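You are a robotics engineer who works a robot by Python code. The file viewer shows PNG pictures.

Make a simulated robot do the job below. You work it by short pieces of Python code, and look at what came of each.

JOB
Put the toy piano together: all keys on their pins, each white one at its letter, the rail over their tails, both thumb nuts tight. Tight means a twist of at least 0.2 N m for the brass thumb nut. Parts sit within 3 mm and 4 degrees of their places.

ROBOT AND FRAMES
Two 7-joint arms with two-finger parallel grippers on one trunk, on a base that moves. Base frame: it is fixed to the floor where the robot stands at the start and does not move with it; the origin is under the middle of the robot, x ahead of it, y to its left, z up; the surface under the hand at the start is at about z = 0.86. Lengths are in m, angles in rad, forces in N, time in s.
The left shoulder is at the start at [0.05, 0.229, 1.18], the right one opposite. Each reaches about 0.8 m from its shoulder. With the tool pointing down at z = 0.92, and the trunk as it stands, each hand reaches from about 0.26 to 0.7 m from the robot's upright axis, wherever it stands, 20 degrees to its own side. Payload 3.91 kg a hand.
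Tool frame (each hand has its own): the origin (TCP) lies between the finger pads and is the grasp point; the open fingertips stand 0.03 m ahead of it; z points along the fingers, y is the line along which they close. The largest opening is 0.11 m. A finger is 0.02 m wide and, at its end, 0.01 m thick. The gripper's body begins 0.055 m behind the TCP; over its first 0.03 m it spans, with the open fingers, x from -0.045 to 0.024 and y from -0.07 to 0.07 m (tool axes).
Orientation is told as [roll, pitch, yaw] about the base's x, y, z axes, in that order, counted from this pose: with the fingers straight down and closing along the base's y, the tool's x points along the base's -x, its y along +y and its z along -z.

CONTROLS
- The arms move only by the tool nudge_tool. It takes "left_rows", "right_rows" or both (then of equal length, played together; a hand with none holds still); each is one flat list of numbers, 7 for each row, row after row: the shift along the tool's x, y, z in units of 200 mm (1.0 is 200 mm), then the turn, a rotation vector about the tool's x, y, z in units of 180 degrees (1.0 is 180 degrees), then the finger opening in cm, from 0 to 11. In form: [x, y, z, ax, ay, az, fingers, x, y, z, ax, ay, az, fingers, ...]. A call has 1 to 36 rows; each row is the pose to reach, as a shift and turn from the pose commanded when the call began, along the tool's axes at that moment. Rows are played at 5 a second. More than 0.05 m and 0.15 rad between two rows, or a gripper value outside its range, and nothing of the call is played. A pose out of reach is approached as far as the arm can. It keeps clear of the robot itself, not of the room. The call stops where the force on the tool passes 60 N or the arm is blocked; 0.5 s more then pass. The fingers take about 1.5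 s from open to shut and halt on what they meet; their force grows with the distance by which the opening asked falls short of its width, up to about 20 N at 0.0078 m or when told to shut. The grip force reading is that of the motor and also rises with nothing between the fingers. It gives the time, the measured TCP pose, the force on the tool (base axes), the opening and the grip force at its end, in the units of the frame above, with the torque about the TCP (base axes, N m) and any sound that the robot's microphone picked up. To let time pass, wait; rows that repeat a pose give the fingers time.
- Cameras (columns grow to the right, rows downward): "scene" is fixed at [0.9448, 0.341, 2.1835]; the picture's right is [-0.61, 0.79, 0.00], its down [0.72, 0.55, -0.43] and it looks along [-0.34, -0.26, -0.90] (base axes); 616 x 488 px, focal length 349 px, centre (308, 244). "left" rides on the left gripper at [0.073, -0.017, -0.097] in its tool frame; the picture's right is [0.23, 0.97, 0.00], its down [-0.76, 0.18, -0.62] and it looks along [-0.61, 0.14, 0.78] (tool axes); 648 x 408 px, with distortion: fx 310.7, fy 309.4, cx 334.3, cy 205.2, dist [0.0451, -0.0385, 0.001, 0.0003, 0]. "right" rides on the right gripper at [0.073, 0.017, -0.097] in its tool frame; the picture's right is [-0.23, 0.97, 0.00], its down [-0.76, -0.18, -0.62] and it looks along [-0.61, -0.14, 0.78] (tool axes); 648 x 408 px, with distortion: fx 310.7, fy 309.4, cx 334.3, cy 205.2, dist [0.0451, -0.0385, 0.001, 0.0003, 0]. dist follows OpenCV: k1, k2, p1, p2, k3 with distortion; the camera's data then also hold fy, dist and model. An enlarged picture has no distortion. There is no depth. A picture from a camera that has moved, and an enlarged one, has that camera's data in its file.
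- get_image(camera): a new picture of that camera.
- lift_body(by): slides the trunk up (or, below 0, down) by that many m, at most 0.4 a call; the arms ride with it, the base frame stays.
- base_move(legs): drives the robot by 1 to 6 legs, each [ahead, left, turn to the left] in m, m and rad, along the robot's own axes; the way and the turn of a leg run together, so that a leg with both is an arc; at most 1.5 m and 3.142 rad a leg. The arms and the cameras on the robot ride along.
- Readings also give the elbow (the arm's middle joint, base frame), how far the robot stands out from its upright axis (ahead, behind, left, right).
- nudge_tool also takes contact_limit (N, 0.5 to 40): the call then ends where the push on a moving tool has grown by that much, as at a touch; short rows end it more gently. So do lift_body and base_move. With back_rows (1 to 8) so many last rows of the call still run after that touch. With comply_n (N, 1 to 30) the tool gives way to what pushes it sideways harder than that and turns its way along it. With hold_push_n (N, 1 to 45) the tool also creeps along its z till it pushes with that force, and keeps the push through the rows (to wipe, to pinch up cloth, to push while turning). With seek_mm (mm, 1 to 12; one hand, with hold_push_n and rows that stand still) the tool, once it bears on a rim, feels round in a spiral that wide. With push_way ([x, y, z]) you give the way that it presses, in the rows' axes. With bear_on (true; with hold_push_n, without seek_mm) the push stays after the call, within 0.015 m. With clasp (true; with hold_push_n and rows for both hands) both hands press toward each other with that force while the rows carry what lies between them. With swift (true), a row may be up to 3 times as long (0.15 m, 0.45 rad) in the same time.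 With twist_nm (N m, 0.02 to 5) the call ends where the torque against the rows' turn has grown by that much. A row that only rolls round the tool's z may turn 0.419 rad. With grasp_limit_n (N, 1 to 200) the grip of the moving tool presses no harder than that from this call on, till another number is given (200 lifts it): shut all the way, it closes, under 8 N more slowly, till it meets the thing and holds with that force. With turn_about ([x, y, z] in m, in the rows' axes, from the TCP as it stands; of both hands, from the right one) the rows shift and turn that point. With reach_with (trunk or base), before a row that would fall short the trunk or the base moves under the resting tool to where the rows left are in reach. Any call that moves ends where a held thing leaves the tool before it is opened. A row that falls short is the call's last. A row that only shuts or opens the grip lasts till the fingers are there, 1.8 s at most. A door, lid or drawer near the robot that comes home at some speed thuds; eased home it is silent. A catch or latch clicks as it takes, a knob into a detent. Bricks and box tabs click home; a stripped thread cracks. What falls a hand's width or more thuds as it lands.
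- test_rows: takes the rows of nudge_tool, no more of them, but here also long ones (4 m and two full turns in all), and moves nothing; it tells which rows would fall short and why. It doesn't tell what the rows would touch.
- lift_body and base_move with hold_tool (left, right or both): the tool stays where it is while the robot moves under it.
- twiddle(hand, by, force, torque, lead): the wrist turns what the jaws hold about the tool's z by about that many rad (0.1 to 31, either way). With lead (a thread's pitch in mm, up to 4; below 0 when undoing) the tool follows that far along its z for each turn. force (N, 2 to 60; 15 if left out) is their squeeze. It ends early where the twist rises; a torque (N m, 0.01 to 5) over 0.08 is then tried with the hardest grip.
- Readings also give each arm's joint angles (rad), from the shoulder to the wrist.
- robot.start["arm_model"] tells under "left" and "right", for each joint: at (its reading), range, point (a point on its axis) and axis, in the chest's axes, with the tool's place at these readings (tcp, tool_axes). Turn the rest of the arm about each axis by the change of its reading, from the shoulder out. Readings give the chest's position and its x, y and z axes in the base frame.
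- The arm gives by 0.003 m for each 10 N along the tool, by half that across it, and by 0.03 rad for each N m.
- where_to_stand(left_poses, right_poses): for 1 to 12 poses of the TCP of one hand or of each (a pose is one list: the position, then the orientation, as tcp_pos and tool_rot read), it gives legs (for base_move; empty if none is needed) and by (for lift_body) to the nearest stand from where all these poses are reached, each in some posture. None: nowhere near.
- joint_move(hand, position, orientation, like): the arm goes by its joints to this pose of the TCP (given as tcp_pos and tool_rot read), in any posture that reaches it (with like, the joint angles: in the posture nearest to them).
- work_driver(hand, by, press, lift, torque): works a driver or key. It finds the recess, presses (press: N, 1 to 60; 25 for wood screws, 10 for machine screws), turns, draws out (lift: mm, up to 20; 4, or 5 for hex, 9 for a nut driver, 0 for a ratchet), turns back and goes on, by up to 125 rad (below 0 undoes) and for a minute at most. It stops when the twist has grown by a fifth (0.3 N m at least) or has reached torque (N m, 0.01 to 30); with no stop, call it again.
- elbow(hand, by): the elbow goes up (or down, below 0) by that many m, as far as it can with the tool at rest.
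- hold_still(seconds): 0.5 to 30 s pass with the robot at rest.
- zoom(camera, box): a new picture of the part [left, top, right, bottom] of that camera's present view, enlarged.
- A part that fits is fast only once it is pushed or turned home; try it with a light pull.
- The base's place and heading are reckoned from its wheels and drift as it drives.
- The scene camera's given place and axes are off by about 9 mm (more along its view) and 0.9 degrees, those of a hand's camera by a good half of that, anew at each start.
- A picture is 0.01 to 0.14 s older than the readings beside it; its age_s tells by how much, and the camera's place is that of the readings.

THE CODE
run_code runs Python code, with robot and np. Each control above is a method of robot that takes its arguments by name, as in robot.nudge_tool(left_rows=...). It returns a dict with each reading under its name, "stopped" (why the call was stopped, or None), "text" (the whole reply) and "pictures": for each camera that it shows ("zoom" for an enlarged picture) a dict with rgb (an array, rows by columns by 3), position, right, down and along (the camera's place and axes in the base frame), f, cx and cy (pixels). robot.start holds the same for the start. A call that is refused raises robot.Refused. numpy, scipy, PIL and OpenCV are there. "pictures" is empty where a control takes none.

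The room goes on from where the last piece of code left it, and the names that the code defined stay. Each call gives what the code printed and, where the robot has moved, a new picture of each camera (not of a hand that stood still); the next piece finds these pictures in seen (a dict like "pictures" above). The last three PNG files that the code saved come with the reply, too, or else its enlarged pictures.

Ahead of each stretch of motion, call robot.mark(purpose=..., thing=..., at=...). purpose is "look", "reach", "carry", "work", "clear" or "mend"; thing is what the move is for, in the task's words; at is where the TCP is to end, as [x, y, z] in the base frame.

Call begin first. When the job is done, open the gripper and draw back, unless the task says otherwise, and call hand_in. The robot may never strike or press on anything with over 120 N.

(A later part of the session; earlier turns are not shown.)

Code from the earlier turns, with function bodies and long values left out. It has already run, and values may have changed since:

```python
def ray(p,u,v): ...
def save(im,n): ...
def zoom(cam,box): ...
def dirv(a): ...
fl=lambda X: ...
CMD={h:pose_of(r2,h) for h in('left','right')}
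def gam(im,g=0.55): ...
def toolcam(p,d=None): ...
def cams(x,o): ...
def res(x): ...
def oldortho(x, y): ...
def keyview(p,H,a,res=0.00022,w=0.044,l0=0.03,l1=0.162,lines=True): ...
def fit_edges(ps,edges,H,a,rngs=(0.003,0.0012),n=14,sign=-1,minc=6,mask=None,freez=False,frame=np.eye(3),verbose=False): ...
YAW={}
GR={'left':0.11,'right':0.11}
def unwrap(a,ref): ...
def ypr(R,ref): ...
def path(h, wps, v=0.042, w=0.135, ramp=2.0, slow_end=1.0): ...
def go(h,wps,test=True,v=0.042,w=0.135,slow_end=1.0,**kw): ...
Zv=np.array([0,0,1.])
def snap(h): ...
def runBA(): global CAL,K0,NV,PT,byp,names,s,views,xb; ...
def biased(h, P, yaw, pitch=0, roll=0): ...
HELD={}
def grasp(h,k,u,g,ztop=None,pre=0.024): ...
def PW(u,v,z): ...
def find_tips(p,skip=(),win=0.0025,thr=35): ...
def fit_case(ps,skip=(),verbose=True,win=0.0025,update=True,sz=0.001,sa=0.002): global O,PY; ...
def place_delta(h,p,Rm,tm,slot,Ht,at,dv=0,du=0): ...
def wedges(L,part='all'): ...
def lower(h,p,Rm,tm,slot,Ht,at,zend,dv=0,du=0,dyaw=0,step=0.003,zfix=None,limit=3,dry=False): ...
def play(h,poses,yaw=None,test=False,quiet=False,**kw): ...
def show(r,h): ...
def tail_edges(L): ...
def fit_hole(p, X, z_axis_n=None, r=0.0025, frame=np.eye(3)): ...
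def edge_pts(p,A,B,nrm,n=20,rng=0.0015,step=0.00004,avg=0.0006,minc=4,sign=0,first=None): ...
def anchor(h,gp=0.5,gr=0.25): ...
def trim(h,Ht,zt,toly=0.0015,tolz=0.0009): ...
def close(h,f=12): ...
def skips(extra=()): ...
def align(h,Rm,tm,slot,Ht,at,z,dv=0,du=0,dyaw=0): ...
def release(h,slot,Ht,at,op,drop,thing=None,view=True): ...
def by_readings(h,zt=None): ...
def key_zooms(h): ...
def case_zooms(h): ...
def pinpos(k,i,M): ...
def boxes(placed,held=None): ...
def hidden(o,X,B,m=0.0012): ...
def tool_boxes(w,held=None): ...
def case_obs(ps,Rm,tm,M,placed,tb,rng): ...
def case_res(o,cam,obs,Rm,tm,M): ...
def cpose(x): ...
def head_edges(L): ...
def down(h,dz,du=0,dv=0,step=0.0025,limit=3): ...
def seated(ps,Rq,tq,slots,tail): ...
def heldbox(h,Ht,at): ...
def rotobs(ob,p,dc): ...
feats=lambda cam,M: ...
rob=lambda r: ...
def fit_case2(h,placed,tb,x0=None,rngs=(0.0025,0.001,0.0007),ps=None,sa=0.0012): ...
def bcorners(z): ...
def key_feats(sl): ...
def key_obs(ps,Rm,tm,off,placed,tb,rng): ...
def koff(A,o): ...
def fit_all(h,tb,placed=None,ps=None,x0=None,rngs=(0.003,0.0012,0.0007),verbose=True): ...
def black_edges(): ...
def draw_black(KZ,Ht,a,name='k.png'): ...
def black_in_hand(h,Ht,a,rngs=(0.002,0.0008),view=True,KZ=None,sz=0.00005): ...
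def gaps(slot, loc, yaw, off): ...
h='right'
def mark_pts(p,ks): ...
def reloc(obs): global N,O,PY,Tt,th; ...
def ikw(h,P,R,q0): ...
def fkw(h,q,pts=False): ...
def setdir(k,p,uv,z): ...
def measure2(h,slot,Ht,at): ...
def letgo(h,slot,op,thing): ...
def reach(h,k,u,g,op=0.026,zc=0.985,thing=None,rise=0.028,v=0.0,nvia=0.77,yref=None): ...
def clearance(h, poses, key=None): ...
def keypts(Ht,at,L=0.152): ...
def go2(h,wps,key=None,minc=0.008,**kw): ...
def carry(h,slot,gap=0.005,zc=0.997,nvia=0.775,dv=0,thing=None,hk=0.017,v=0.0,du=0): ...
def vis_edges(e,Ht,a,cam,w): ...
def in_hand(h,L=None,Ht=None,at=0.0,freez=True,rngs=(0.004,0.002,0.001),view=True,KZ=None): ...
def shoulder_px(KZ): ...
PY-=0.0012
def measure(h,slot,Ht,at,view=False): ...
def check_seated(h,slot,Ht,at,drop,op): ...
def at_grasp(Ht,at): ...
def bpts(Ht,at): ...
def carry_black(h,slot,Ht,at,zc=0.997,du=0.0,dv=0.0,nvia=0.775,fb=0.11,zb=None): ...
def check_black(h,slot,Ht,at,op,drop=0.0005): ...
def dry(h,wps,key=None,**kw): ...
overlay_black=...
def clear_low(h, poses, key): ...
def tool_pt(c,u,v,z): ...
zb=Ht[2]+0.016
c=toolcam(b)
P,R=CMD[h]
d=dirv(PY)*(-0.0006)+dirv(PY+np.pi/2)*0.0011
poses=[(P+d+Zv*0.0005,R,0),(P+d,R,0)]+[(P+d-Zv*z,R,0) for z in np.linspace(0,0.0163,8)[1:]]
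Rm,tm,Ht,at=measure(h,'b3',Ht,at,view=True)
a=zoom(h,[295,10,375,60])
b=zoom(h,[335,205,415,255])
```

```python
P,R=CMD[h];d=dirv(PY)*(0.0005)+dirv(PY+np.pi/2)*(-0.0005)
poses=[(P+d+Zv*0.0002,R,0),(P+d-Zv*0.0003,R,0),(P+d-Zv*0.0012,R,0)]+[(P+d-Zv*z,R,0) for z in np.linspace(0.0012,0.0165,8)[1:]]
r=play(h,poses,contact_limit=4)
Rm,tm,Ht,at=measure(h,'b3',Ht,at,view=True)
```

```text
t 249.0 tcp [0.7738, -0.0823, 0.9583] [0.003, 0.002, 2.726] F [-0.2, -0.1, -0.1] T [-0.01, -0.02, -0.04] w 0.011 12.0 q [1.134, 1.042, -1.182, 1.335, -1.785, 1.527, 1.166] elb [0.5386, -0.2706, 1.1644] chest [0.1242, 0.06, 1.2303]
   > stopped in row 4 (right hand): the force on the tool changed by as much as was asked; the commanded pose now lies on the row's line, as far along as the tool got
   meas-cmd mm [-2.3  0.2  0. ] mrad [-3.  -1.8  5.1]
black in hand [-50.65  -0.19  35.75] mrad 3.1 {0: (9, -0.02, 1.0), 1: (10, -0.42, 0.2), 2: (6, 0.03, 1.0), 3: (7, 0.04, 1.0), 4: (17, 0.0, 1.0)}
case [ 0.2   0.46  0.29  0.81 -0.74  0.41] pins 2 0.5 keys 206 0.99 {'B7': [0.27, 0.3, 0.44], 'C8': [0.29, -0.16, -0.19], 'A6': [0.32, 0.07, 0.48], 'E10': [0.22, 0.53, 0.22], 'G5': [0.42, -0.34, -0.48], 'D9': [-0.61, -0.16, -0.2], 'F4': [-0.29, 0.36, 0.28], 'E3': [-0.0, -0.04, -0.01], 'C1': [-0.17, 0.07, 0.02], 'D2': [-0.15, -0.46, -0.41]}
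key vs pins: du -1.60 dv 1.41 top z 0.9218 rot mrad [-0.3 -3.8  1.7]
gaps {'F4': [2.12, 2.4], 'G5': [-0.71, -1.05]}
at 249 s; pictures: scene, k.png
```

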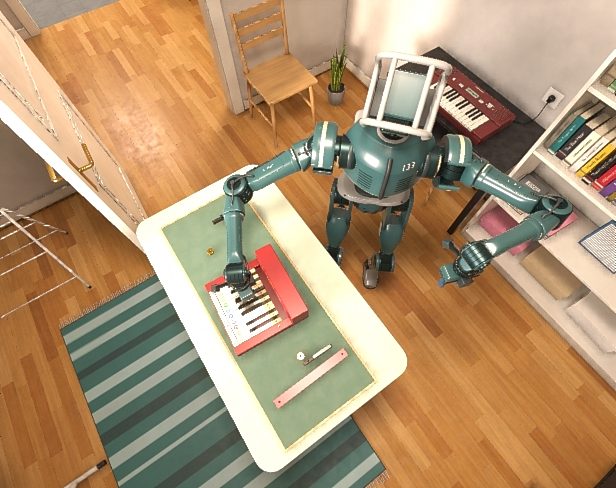

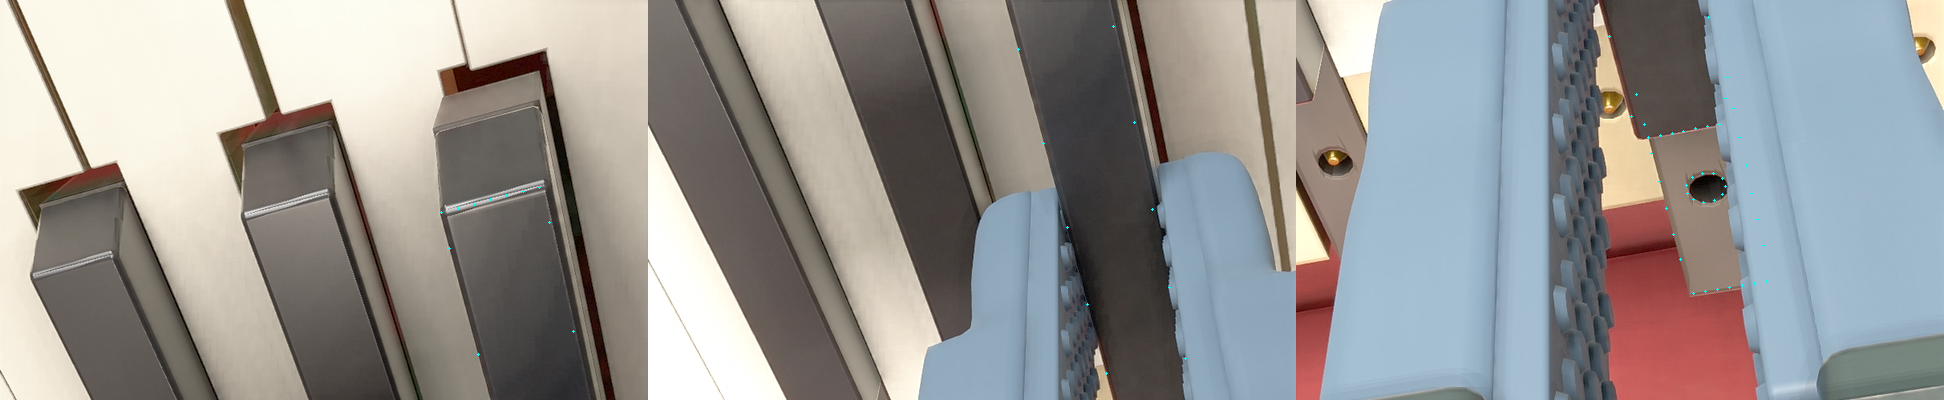

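```python
CMD[h]=(CMD[h][0]+d,CMD[h][1])
robot.mark(purpose='mend',thing='black key',at=fl(CMD[h][0]+Zv*0.001))
r=play(h,[(CMD[h][0]+Zv*0.001,CMD[h][1],0)])
Rm,tm,Ht,at=measure(h,'b3',Ht,at)
a=zoom(h,[295,10,375,60]);b=zoom(h,[335,205,415,255]);save(np.hstack([gam(a['rgb'],0.7),gam(b['rgb'],0.7)]),'z.png')
```

```text
t 249.5 tcp [0.7739, -0.0814, 0.9592] [0.003, 0.002, 2.726] F [-0.3, -0.6, 0.2] T [0.0, -0.04, -0.02] w 0.011 12.0 q [1.136, 1.042, -1.182, 1.335, -1.784, 1.529, 1.166] elb [0.5398, -0.2703, 1.1654] chest [0.1243, 0.06, 1.2303]
   meas-cmd mm [-2.5  0.6  0.4] mrad [-3.5 -1.   4.1]
black in hand [-50.64  -0.18  35.72] mrad 3.1 {0: (9, -0.02, 1.0), 1: (10, -0.42, 0.2), 2: (6, 0.02, 1.0), 3: (7, 0.03, 1.0), 4: (17, 0.0, 1.0)}
case [ 0.1  -0.02  1.23 -1.07 -1.01  0.6 ] pins 2 0.5 keys 207 1.0 {'B7': [0.31, 0.34, 0.44], 'C8': [0.33, -0.11, -0.2], 'A6': [0.36, 0.07, 0.51], 'E10': [0.27, 0.57, 0.18], 'G5': [0.44, -0.31, -0.45], 'D9': [-0.58, -0.11, -0.22], 'F4': [-0.26, 0.37, 0.31], 'E3': [0.0, -0.03, 0.0], 'C1': [-0.22, -0.0, -0.01], 'D2': [-0.2, -0.48, -0.41]}
key vs pins: du -1.50 dv 1.36 top z 0.9224 rot mrad [-1.5 -2.9  1.7]
gaps {'F4': [2.07, 2.32], 'G5': [-0.63, -0.97]}
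at 250 s; pictures: scene, z.png
```

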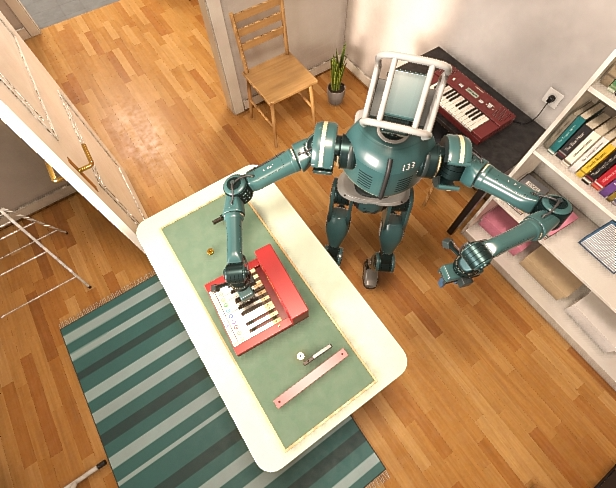

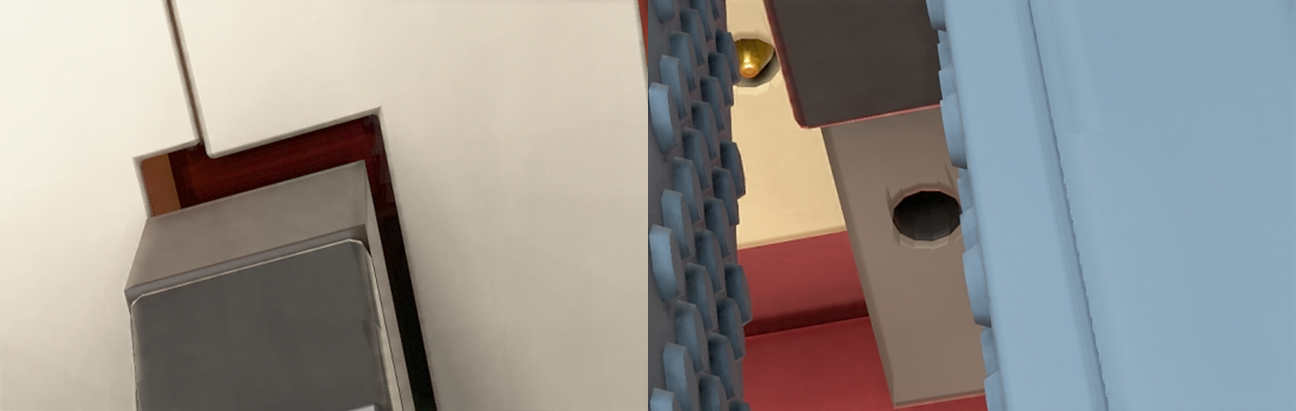

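```python
d=dirv(PY)*(0.0005)+dirv(PY+np.pi/2)*(-0.0006)
r=play(h,[(CMD[h][0]+d,CMD[h][1],0)])
Rm,tm,Ht,at=measure(h,'b3',Ht,at)
a=zoom(h,[295,10,375,60]);b=zoom(h,[335,205,415,255]);save(np.hstack([gam(a['rgb'],0.7),gam(b['rgb'],0.7)]),'z.png')
```

```text
t 250.0 tcp [0.7739, -0.0809, 0.9586] [0.003, 0.002, 2.726] F [-0.2, 0.1, -0.4] T [-0.03, 0.0, 0.0] w 0.011 11.4 q [1.136, 1.042, -1.182, 1.332, -1.784, 1.529, 1.162] elb [0.5398, -0.2703, 1.1654] chest [0.1243, 0.06, 1.2303]
   meas-cmd mm [-1.8  1.1 -0.2] mrad [-3.1 -2.   4.7]
black in hand [-50.63  -0.18  35.7 ] mrad 3.1 {0: (9, -0.02, 1.0), 1: (10, -0.42, 0.2), 2: (5, 0.01, 1.0), 3: (7, 0.02, 1.0), 4: (17, 0.0, 1.0)}
case [ 1.03  0.09  0.38  0.62 -0.72  0.29] pins 2 0.5 keys 208 0.99 {'B7': [0.3, 0.3, 0.47], 'C8': [0.34, -0.14, -0.19], 'A6': [0.34, 0.07, 0.48], 'E10': [0.28, 0.57, 0.28], 'G5': [0.44, -0.31, -0.51], 'D9': [-0.55, -0.12, -0.18], 'F4': [-0.29, 0.37, 0.27], 'E3': [-0.0, 0.0, -0.07], 'C1': [-0.18, 0.1, 0.01], 'D2': [-0.17, -0.44, -0.44]}
key vs pins: du -0.87 dv 0.98 top z 0.9227 rot mrad [-0.4 -4.1  1. ]
gaps {'F4': [1.7, 1.91], 'G5': [-0.27, -0.57]}
at 250 s; pictures: scene, z.png
```

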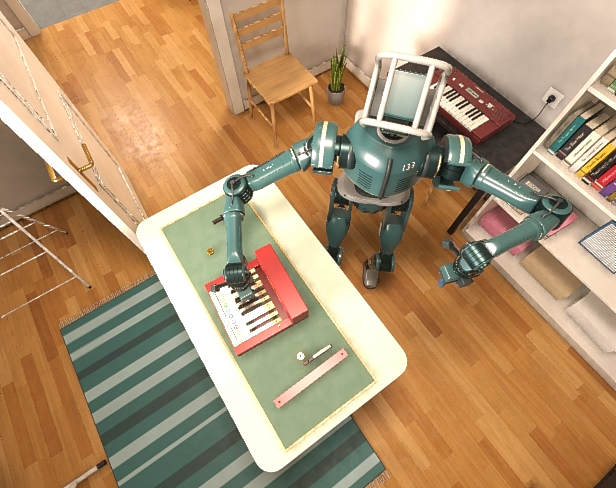

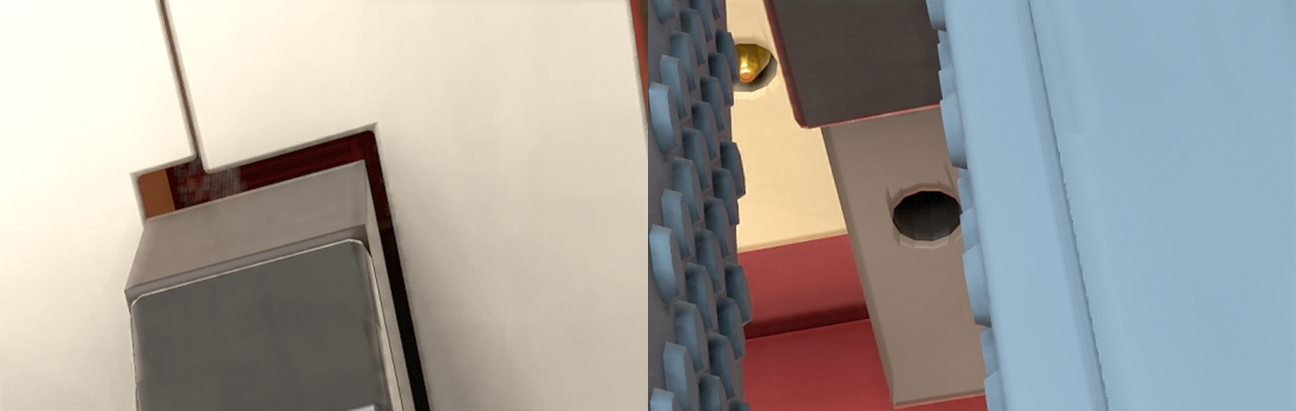

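```python
robot.mark(purpose='carry',thing='black key',at=fl(CMD[h][0]-Zv*0.0175))
P,R=CMD[h]
poses=[(P-Zv*z,R,0) for z in np.r_[0.001,0.0022,np.linspace(0.004,0.0174,7)]]
r=play(h,poses,contact_limit=4)
Rm,tm,Ht,at=measure(h,'b3',Ht,at,view=True)
```

```text
t 251.4 tcp [0.7743, -0.0851, 0.9562] [0.002, 0.006, 2.727] F [0.3, 0.2, -0.7] T [0.0, 0.01, -0.02] w 0.011 11.6 q [1.133, 1.044, -1.183, 1.333, -1.787, 1.524, 1.164] elb [0.5409, -0.2727, 1.1656] chest [0.1242, 0.06, 1.2303]
   > stopped in row 4 (right hand): the force on the tool changed by as much as was asked; the commanded pose now lies on the row's line, as far along as the tool got
   meas-cmd mm [-2.4  0.3 -0. ] mrad [-4.2 -4.9  4. ]
black in hand [-50.61  -0.28  35.75] mrad 1.9 {0: (9, -0.04, 1.0), 1: (10, -0.12, 0.2), 2: (6, -0.3, 0.0), 3: (7, -0.07, 1.0), 4: (17, -0.0, 1.0)}
case [-0.24  1.14  0.74 -0.24 -0.72  0.4 ] pins 2 0.5 keys 203 0.99 {'B7': [0.31, 0.32, 0.45], 'C8': [0.33, -0.13, -0.2], 'A6': [0.35, 0.07, 0.45], 'E10': [0.26, 0.59, 0.24], 'G5': [0.47, -0.31, -0.47], 'D9': [-0.58, -0.12, -0.17], 'F4': [-0.17, 0.31, 0.34], 'E3': [-0.14, -0.02, -0.05], 'C1': [-0.2, 0.06, 0.01], 'D2': [-0.18, -0.46, -0.43]}
key vs pins: du -0.19 dv 0.50 top z 0.9203 rot mrad [-0.9 -6.4 -1.6]
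gaps {'F4': [1.35, 1.12], 'G5': [0.16, 0.21]}
at 251 s; pictures: scene, k.png
```

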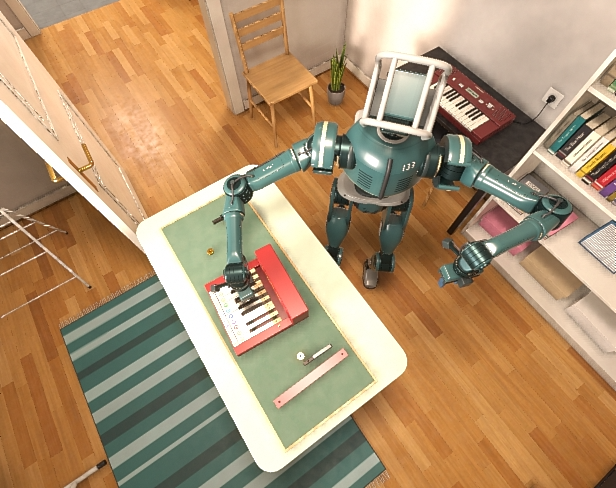

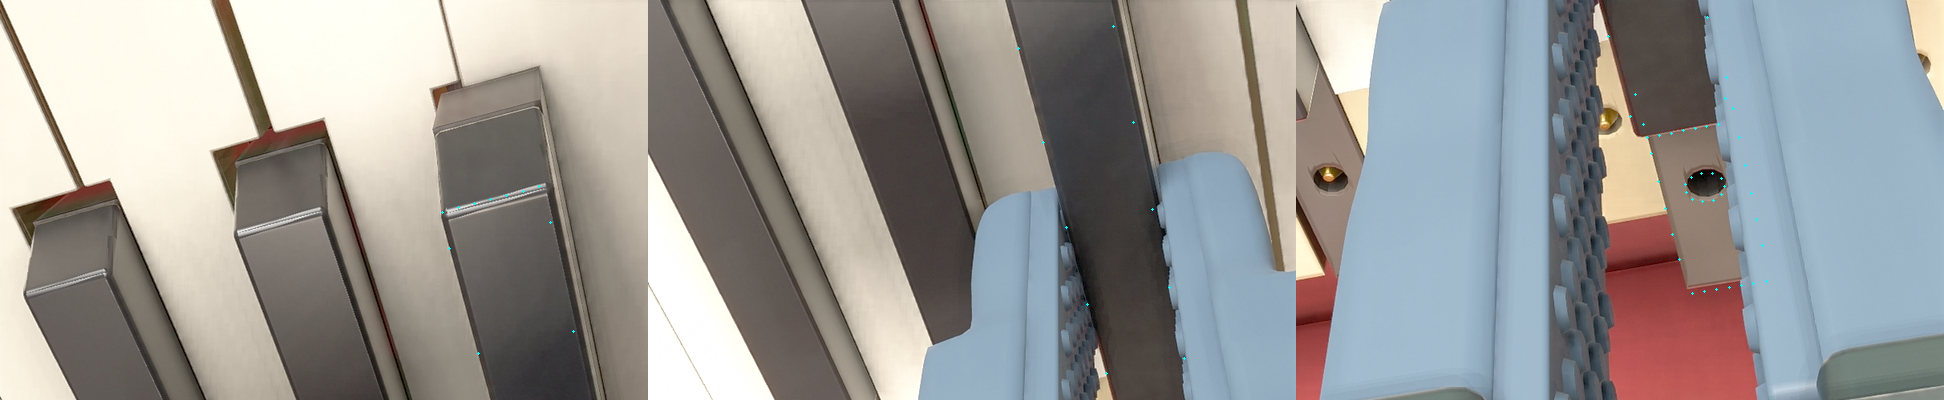

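```python
a=zoom(h,[295,10,375,60]);b=zoom(h,[335,205,415,255]);save(np.hstack([gam(a['rgb'],0.7),gam(b['rgb'],0.7)]),'z.png')
```

```text
at 251 s; pictures: z.png
```

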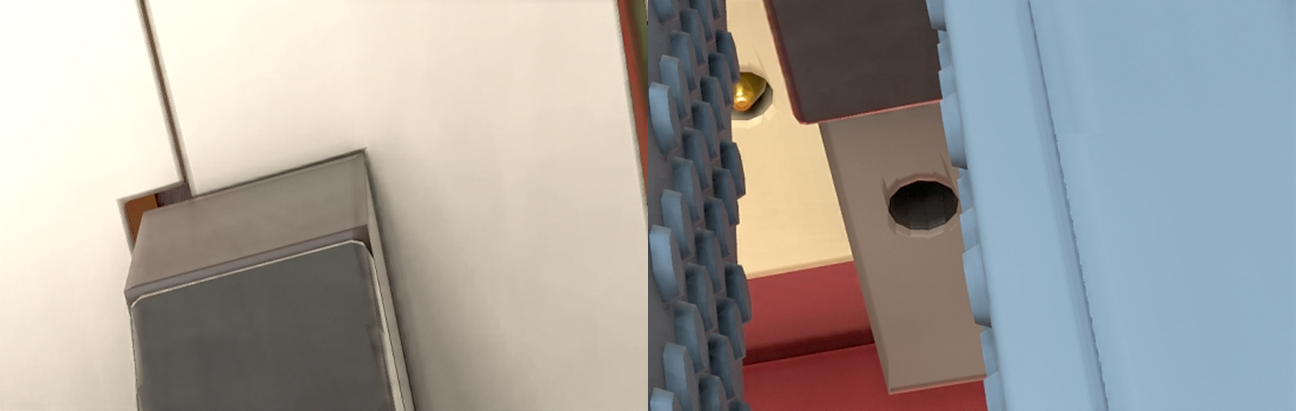

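```python
P,R=CMD[h];d=dirv(PY)*(-0.0013)+dirv(PY+np.pi/2)*(0.0001)
poses=[(P+d,R,0),(P+d-Zv*0.0005,R,0)]+[(P+d-Zv*z,R,0) for z in np.linspace(0.002,0.0135,6)]
r=play(h,poses,contact_limit=4)
Rm,tm,Ht,at=measure(h,'b3',Ht,at,view=True)
```

```text
t 253.4 tcp [0.7739, -0.0818, 0.9431] [0.001, -0.001, 2.727] F [-0.3, -2.2, 0.0] T [-0.06, 0.04, 0.04] w 0.011 12.5 q [1.112, 1.033, -1.187, 1.314, -1.787, 1.497, 1.154] elb [0.538, -0.2682, 1.1592] chest [0.1241, 0.0598, 1.2303]
   meas-cmd mm [-1.3  0.3  0.7] mrad [0.4 2.1 4.9]
black in hand [-5.065e+01 -4.000e-02  3.581e+01] mrad 6.8 {0: (9, -0.02, 1.0), 1: (9, -0.05, 0.22), 2: (5, -0.25, 0.2), 3: (7, -0.06, 1.0), 4: (17, 0.0, 1.0)}
case [ 0.34  0.26  0.86 -0.79 -0.46  0.6 ] pins 2 1.0 keys 193 0.98 {'B7': [0.28, 0.31, 0.43], 'C8': [0.28, -0.17, -0.23], 'A6': [0.34, 0.07, 0.44], 'E10': [0.2, 0.59, 0.13], 'G5': [0.45, -0.19, -0.4], 'D9': [-0.51, -0.15, -0.16], 'F4': [-0.24, 0.29, 0.32], 'E3': [-0.12, -0.05, -0.03], 'C1': [-0.14, 0.06, 0.02], 'D2': [-0.14, -0.46, -0.44]}
key vs pins: du -1.32 dv 0.67 top z 0.9079 rot mrad [0.8 2.8 5.7]
gaps {'F4': [1.39, 2.04], 'G5': [0.26, -0.61]}
at 253 s; pictures: scene, right, k.png
```

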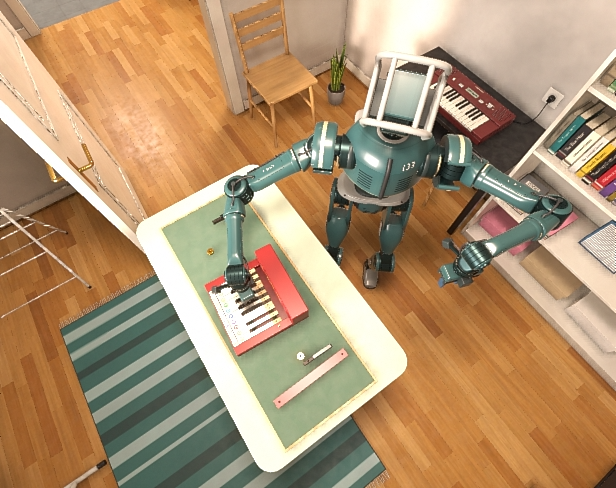

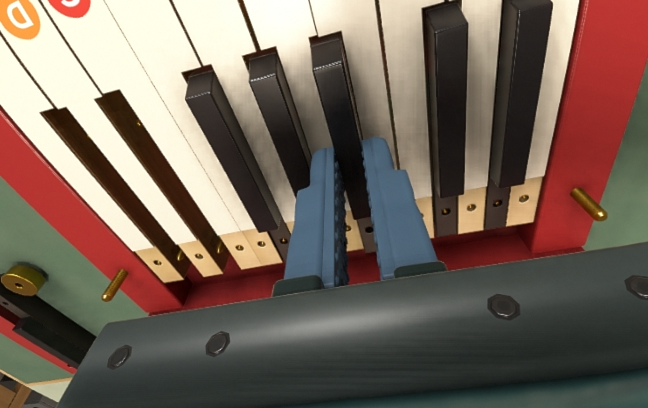

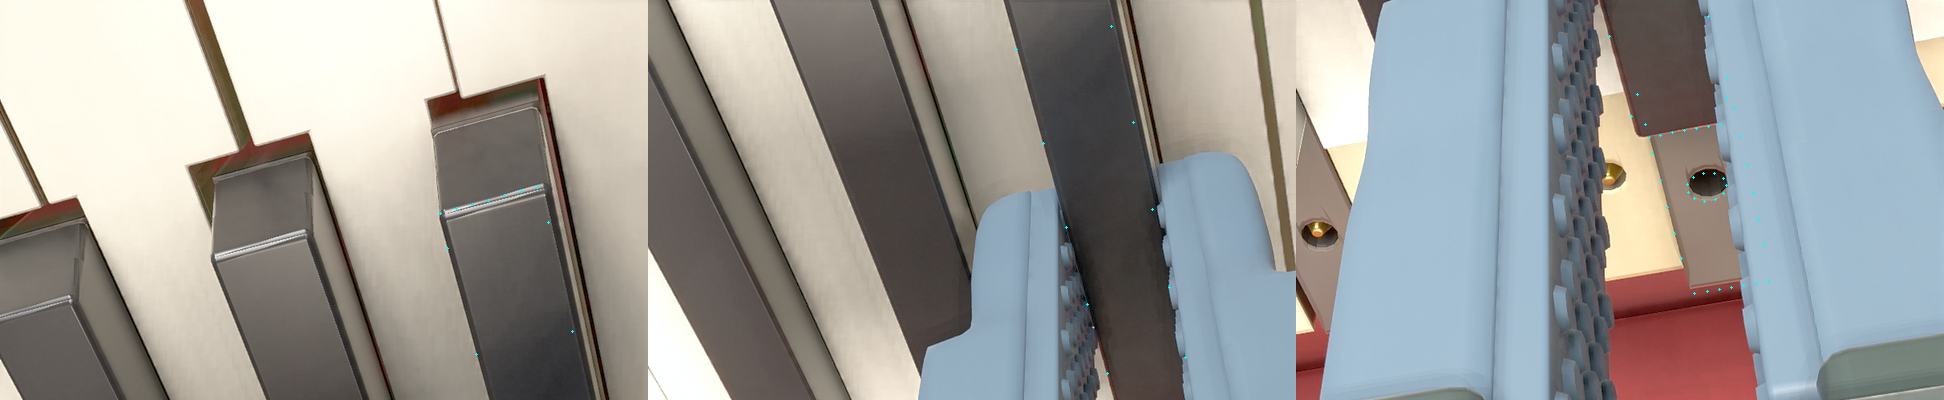

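```python
r=letgo(h,'b3',0.0155,'black key')
loc=check_black(h,'b3',Ht+[0,0.0,0],at,0.0155,drop=0.0028)
Rq,tq,off,xq,_=fit_all(h,tool_boxes(0.0155),verbose=False)
overlay_black(h,Rq,tq,Ht+[0,0,1],at,'b3',[[170,10,370,135],[270,170,430,270]])
```

```text
t 253.9 tcp [0.7741, -0.0808, 0.9443] [0.002, -0.002, 2.728] F [-1.1, -0.4, 0.1] T [-0.01, 0.02, -0.01] w 0.0157 0.0 q [1.114, 1.028, -1.187, 1.309, -1.787, 1.499, 1.152] elb [0.5399, -0.266, 1.1599] chest [0.1242, 0.06, 1.2303]
   > right_mean force: [-0.81, -0.49, 0.33]
   meas-cmd mm [-0.7  1.8  0.7] mrad [-0.1  2.6  5.4]
black in hand [-49.94   0.93  38.98] mrad 14.9 {0: (9, -0.01, 1.0), 1: (9, -0.25, 0.33), 2: (7, 0.01, 0.71), 3: (7, 0.01, 0.86), 4: (21, 0.09, 0.48)}
key vs pins: du -0.20 dv 1.07 top z 0.9046 rot mrad [ 0.5  2.5 14.2]
at 254 s; pictures: scene, right, k.png, o.png
```

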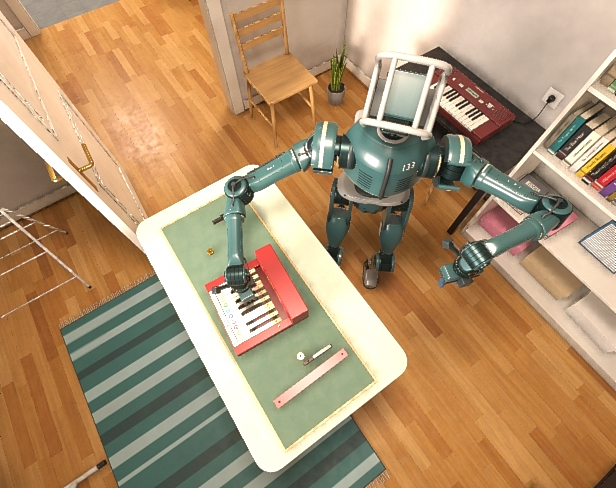

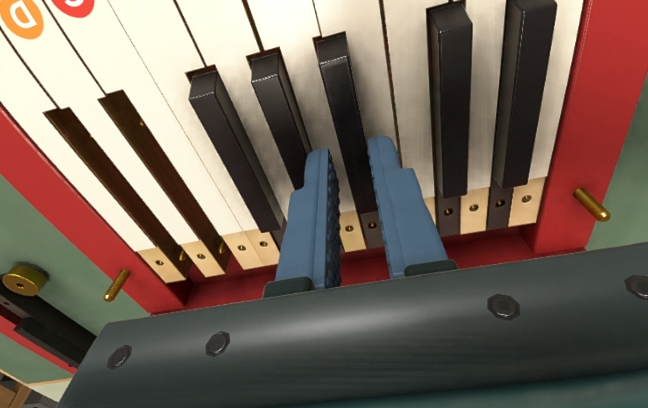

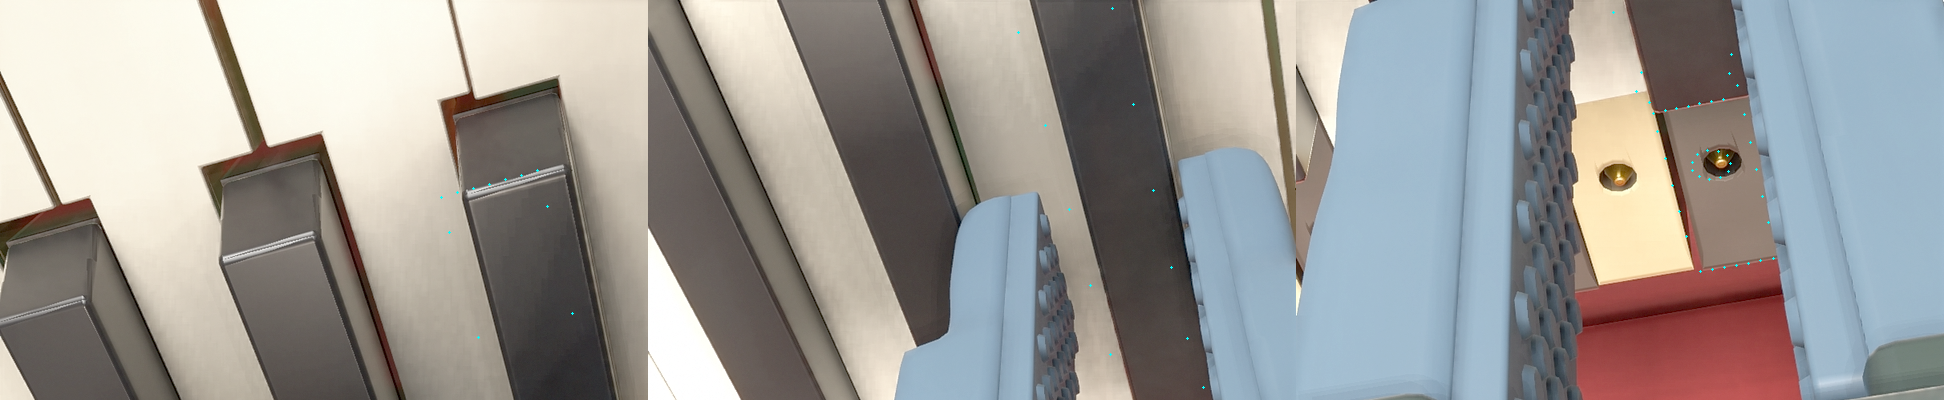

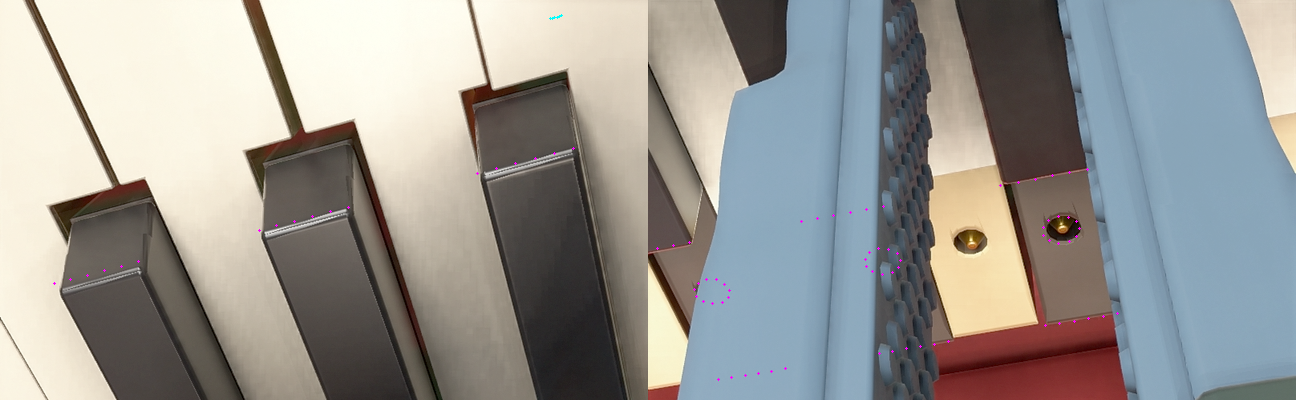

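```python
wps=reach(h,'Rb2',0.050,0.0085,op=0.026,zc=0.985,thing='black key',nvia=0.74)
wps=[(CMD[h][0]-dirv(PY+np.pi/2)*0.0016+Zv*0.004,YAW[h],GR[h]),(wps[0][0]-dirv(PY+np.pi/2)*0.002,wps[0][1],wps[0][2])]+wps[1:]
print(HELD[h])
r=go2(h,wps)
if r:
    Ht=by_readings(h)
    Ht,at=black_in_hand(h,Ht+[0,0,0.0002],0.0,rngs=(0.003,0.0015,0.0008),sz=0.002);print(at_grasp(Ht,at))
```

```text
{'k': 'Rb2', 'u': 0.05, 'g': 0.0085, 'tailcam': np.True_, 'zt': 0.0215}
clearance 44 mm at row 4 of 15 [-0.01 -0.03  0.03]
t 257.3 tcp [0.5521, -0.3954, 0.9179] [-0.001, 0.006, 2.778] F [0.1, -0.7, 0.0] T [0.0, -0.01, 0.01] w 0.0259 0.1 q [0.92, 2.051, -1.669, 1.813, -1.405, 0.845, 0.545] elb [0.3241, -0.4172, 1.3046] chest [0.1249, 0.059, 1.2289]
   meas-cmd mm [-1.2  0.9 -1. ] mrad [ 0.4 -4.2 -0.5]
by readings [51.37  0.46 32.64]
black in hand [51.18 -0.46 32.07] mrad -7.0 {0: (8, 0.0, 1.0), 1: (16, 0.15, 0.5), 2: (7, -0.02, 1.0), 4: (22, 0.01, 1.0)}
[ 0.         -0.00082164  0.03206914]
at 257 s; pictures: scene, right, k.png
```

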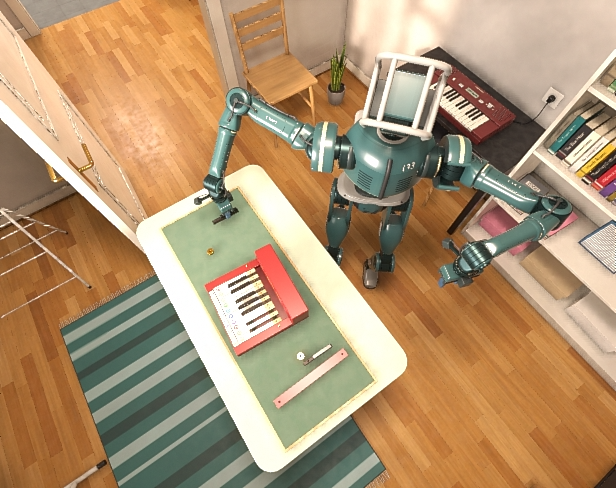

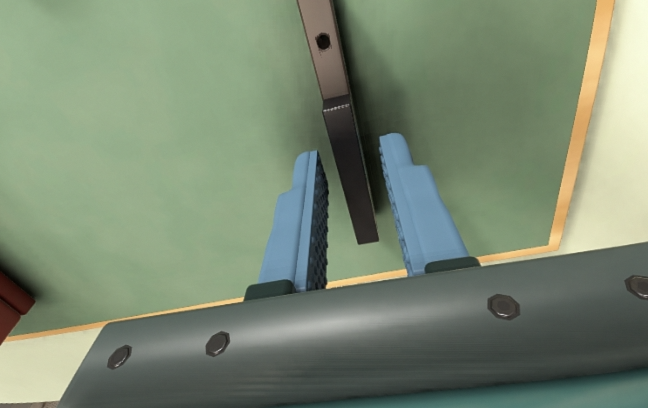

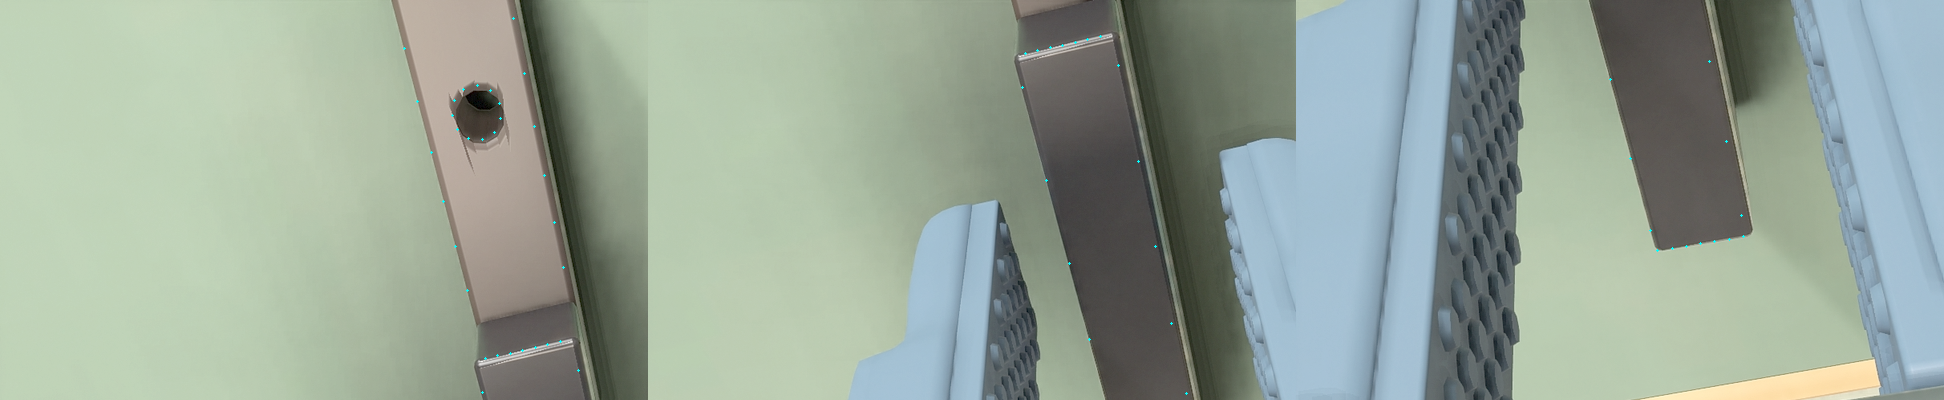

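```python
r=close(h)
Ht1,at1=black_in_hand(h,[Ht[0],0.0,Ht[2]],0,rngs=(0.002,0.0012,0.0008),sz=0.002)
Ht,at=black_in_hand(h,[Ht1[0],Ht1[1],Ht1[2]+0.0002],at1,rngs=(0.0012,0.0008))
wps=carry_black(h,'b6',Ht,at,zc=1.003,du=0.0003,dv=0.0,fb=0.09,zb=0.990,nvia=0.775)
ps_=dry(h,wps,bpts(Ht,at));clear_low(h,ps_,bpts(Ht,at))
```

```text
t 258.6 tcp [0.5521, -0.3955, 0.9179] [-0.001, 0.006, 2.778] F [0.2, -1.1, 0.9] T [0.01, 0.0, 0.0] w 0.0109 9.8 q [0.92, 2.051, -1.669, 1.813, -1.405, 0.845, 0.545] elb [0.3243, -0.4154, 1.3066] chest [0.1248, 0.0591, 1.2289]
   > right_mean force: [-0.15, 0.13, -0.03]
   meas-cmd mm [-1.3  0.8 -1. ] mrad [ 0.2 -4.5 -0.5]
black in hand [ 5.112e+01 -1.000e-02  3.138e+01] mrad -3.6 {0: (8, 0.01, 1.0), 1: (16, 0.13, 0.56), 2: (5, -0.01, 1.0), 4: (16, 0.02, 0.81)}
black in hand [ 5.091e+01 -3.000e-02  3.158e+01] mrad -3.6 {0: (8, 0.02, 1.0), 1: (16, 0.13, 0.56), 2: (5, -0.01, 1.0), 4: (16, 0.02, 0.81)}
clearance 28 mm at row 27 of 28 [ 0.07  -0.005  0.048]
every row is in reach
low clearance [243, 229, 194, 164, 137, 112, 89, 69, 54, 46, 46, 41, 37, 37, 37, 37, 37, 36, 35, 34, 33, 31, 29, 27, 25, 22, 24, 29]
at 259 s; pictures: scene, right, k.png
```

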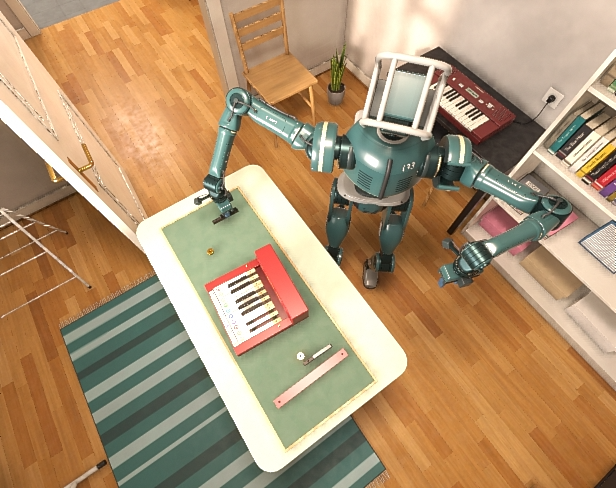

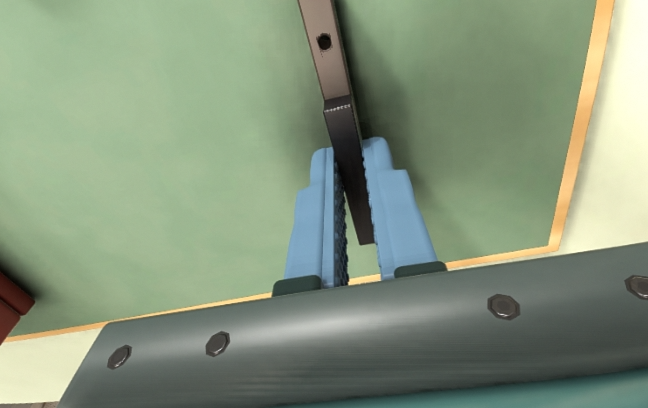

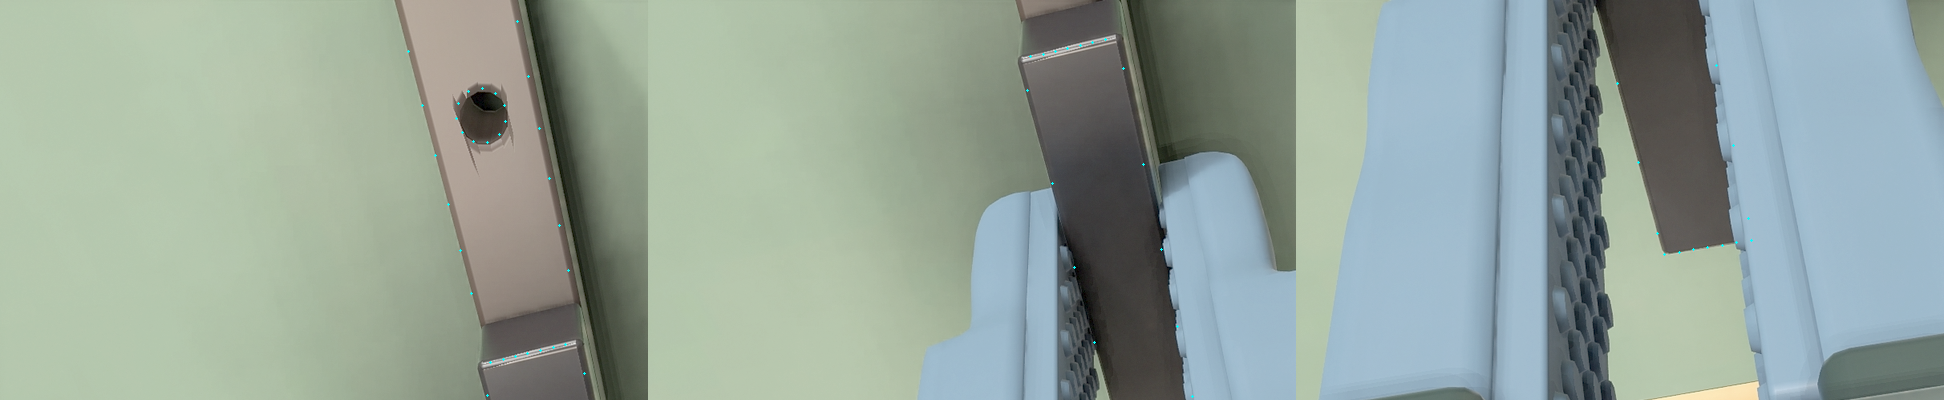

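```python
wps=carry_black(h,'b6',Ht,at,zc=1.003,du=0.0003,dv=0.0,fb=0.09,zb=0.990,nvia=0.775)
r=go2(h,wps,key=bpts(Ht,at))
if r:
    Rm,tm,Ht,at=measure(h,'b6',Ht,at)
    overlay_black(h,Rm,tm,Ht,at,'b6',[[220,0,400,112],[310,170,470,270]])
```

```text
clearance 28 mm at row 27 of 28 [ 0.07  -0.005  0.048]
t 264.6 tcp [0.81, 0.0043, 0.9568] [0.002, 0.0, -0.412] F [0.3, 0.6, 0.2] T [0.01, -0.04, -0.05] w 0.0108 11.5 q [1.244, 0.74, -1.225, 1.011, -1.836, 1.541, -2.004] elb [0.5746, -0.1827, 1.1597] chest [0.1256, 0.0588, 1.2309]
   meas-cmd mm [-3.2  0.9 -1. ] mrad [ 1.1 -1.9  1.5]
black in hand [ 5.037e+01 -1.000e-02  3.159e+01] mrad -4.4 {0: (9, 0.01, 1.0), 1: (16, 0.06, 0.69), 2: (5, -0.47, 0.0), 4: (15, 0.02, 0.73)}
case [-1.45  0.63  0.38 -2.   -1.23  0.23] pins 6 0.67 keys 191 0.91 {'B7': [0.21, 0.31, 0.22], 'C8': [0.21, -0.38, -0.11], 'A6': [0.37, 0.5, 0.59], 'E10': [0.07, 0.26, 0.02], 'G5': [0.44, 0.01, -0.03], 'D9': [-0.28, -0.54, -0.28], 'F4': [-0.23, 0.25, 0.34], 'E3': [-0.09, -0.01, -0.02], 'C1': [-0.0, -0.03, -0.29], 'D2': [-0.27, -0.25, -0.53]}
key vs pins: du -0.78 dv -0.41 top z 0.9246 rot mrad [ 2.7 -2.2 -0.4]
gaps {'C8': [1.22, 0.91], 'D9': [0.84, 1.14]}
at 265 s; pictures: scene, right, o.png
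```

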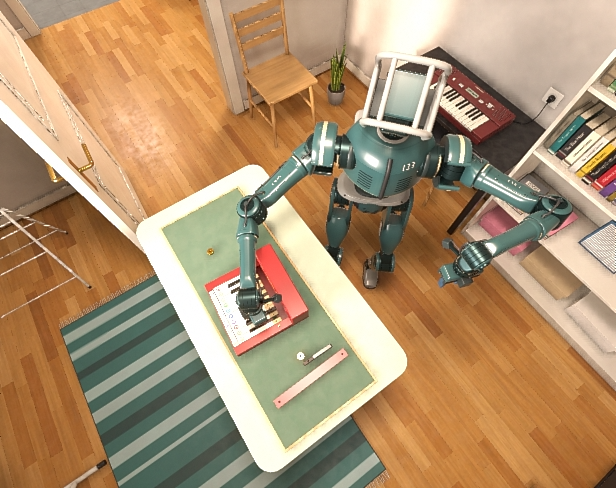

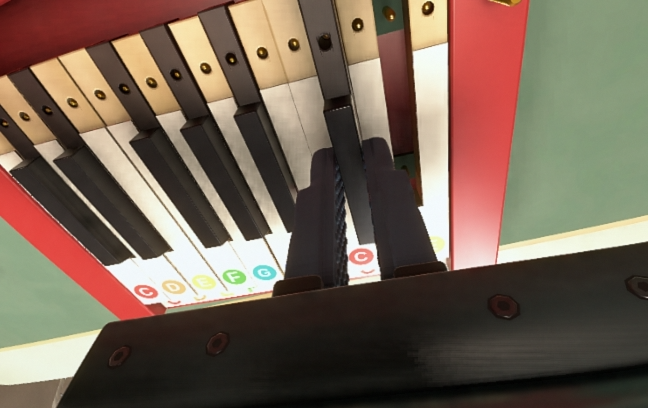

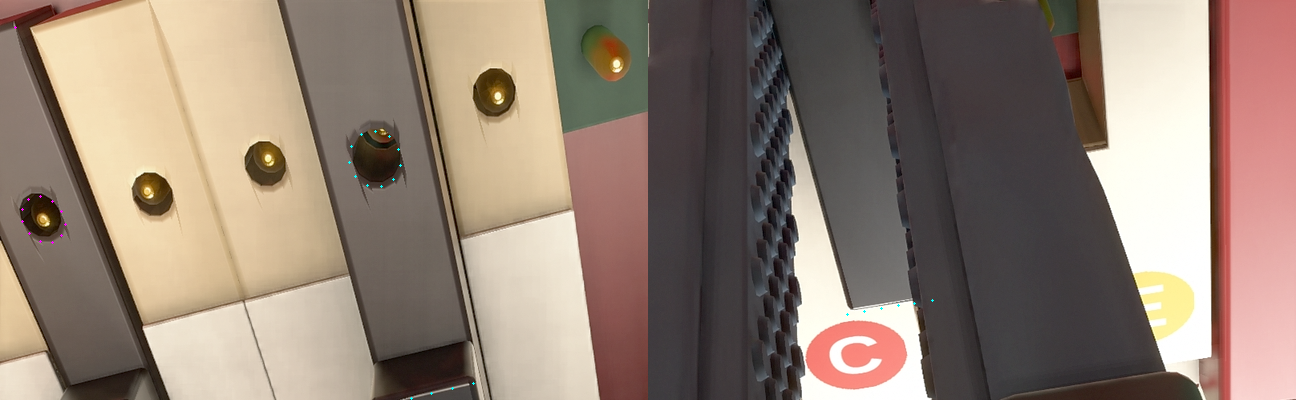

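```python
r=down(h,0.0186,limit=3.5)
Rm,tm,Ht,at=measure(h,'b6',Ht,at)
overlay_black(h,Rm,tm,Ht,at,'b6',[[220,0,400,112],[310,170,470,270]])
```

```text
t 265.9 tcp [0.8108, 0.0051, 0.9536] [0.003, 0.0, -0.412] F [-0.4, -0.6, -0.1] T [0.01, 0.01, -0.01] w 0.0108 11.5 q [1.241, 0.735, -1.227, 1.002, -1.838, 1.536, -2.005] elb [0.5731, -0.181, 1.1614] chest [0.1256, 0.0587, 1.2308]
   > stopped in row 4 (right hand): the force on the tool changed by as much as was asked; the commanded pose now lies on the row's line, as far along as the tool got
   meas-cmd mm [-2.2  1.2 -0. ] mrad [ 2.5 -2.6  1.3]
black in hand [ 5.064e+01 -4.000e-02  3.163e+01] mrad -4.0 {0: (9, 0.0, 1.0), 1: (16, 0.02, 0.31), 2: (5, -0.07, 1.0), 4: (15, 0.01, 0.93)}
case [-0.63  0.39  1.19 -1.76 -0.25 -0.07] pins 6 0.67 keys 183 0.91 {'B7': [0.21, 0.21, 0.13], 'C8': [0.19, -0.49, -0.15], 'A6': [0.34, 0.38, 0.52], 'E10': [0.06, 0.21, -0.0], 'G5': [0.43, -0.07, -0.1], 'D9': [-0.25, -0.04, 0.11], 'F4': [-0.27, 0.16, 0.33], 'E3': [-0.13, -0.1, -0.05], 'C1': [-0.0, -0.03, -0.19], 'D2': [-0.31, -0.12, -0.5]}
key vs pins: du -0.94 dv 0.13 top z 0.9218 rot mrad [ 3.8 -2.6 -0.7]
gaps {'C8': [1.89, 1.49], 'D9': [0.81, 1.04]}
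at 266 s; pictures: scene, o.png
```

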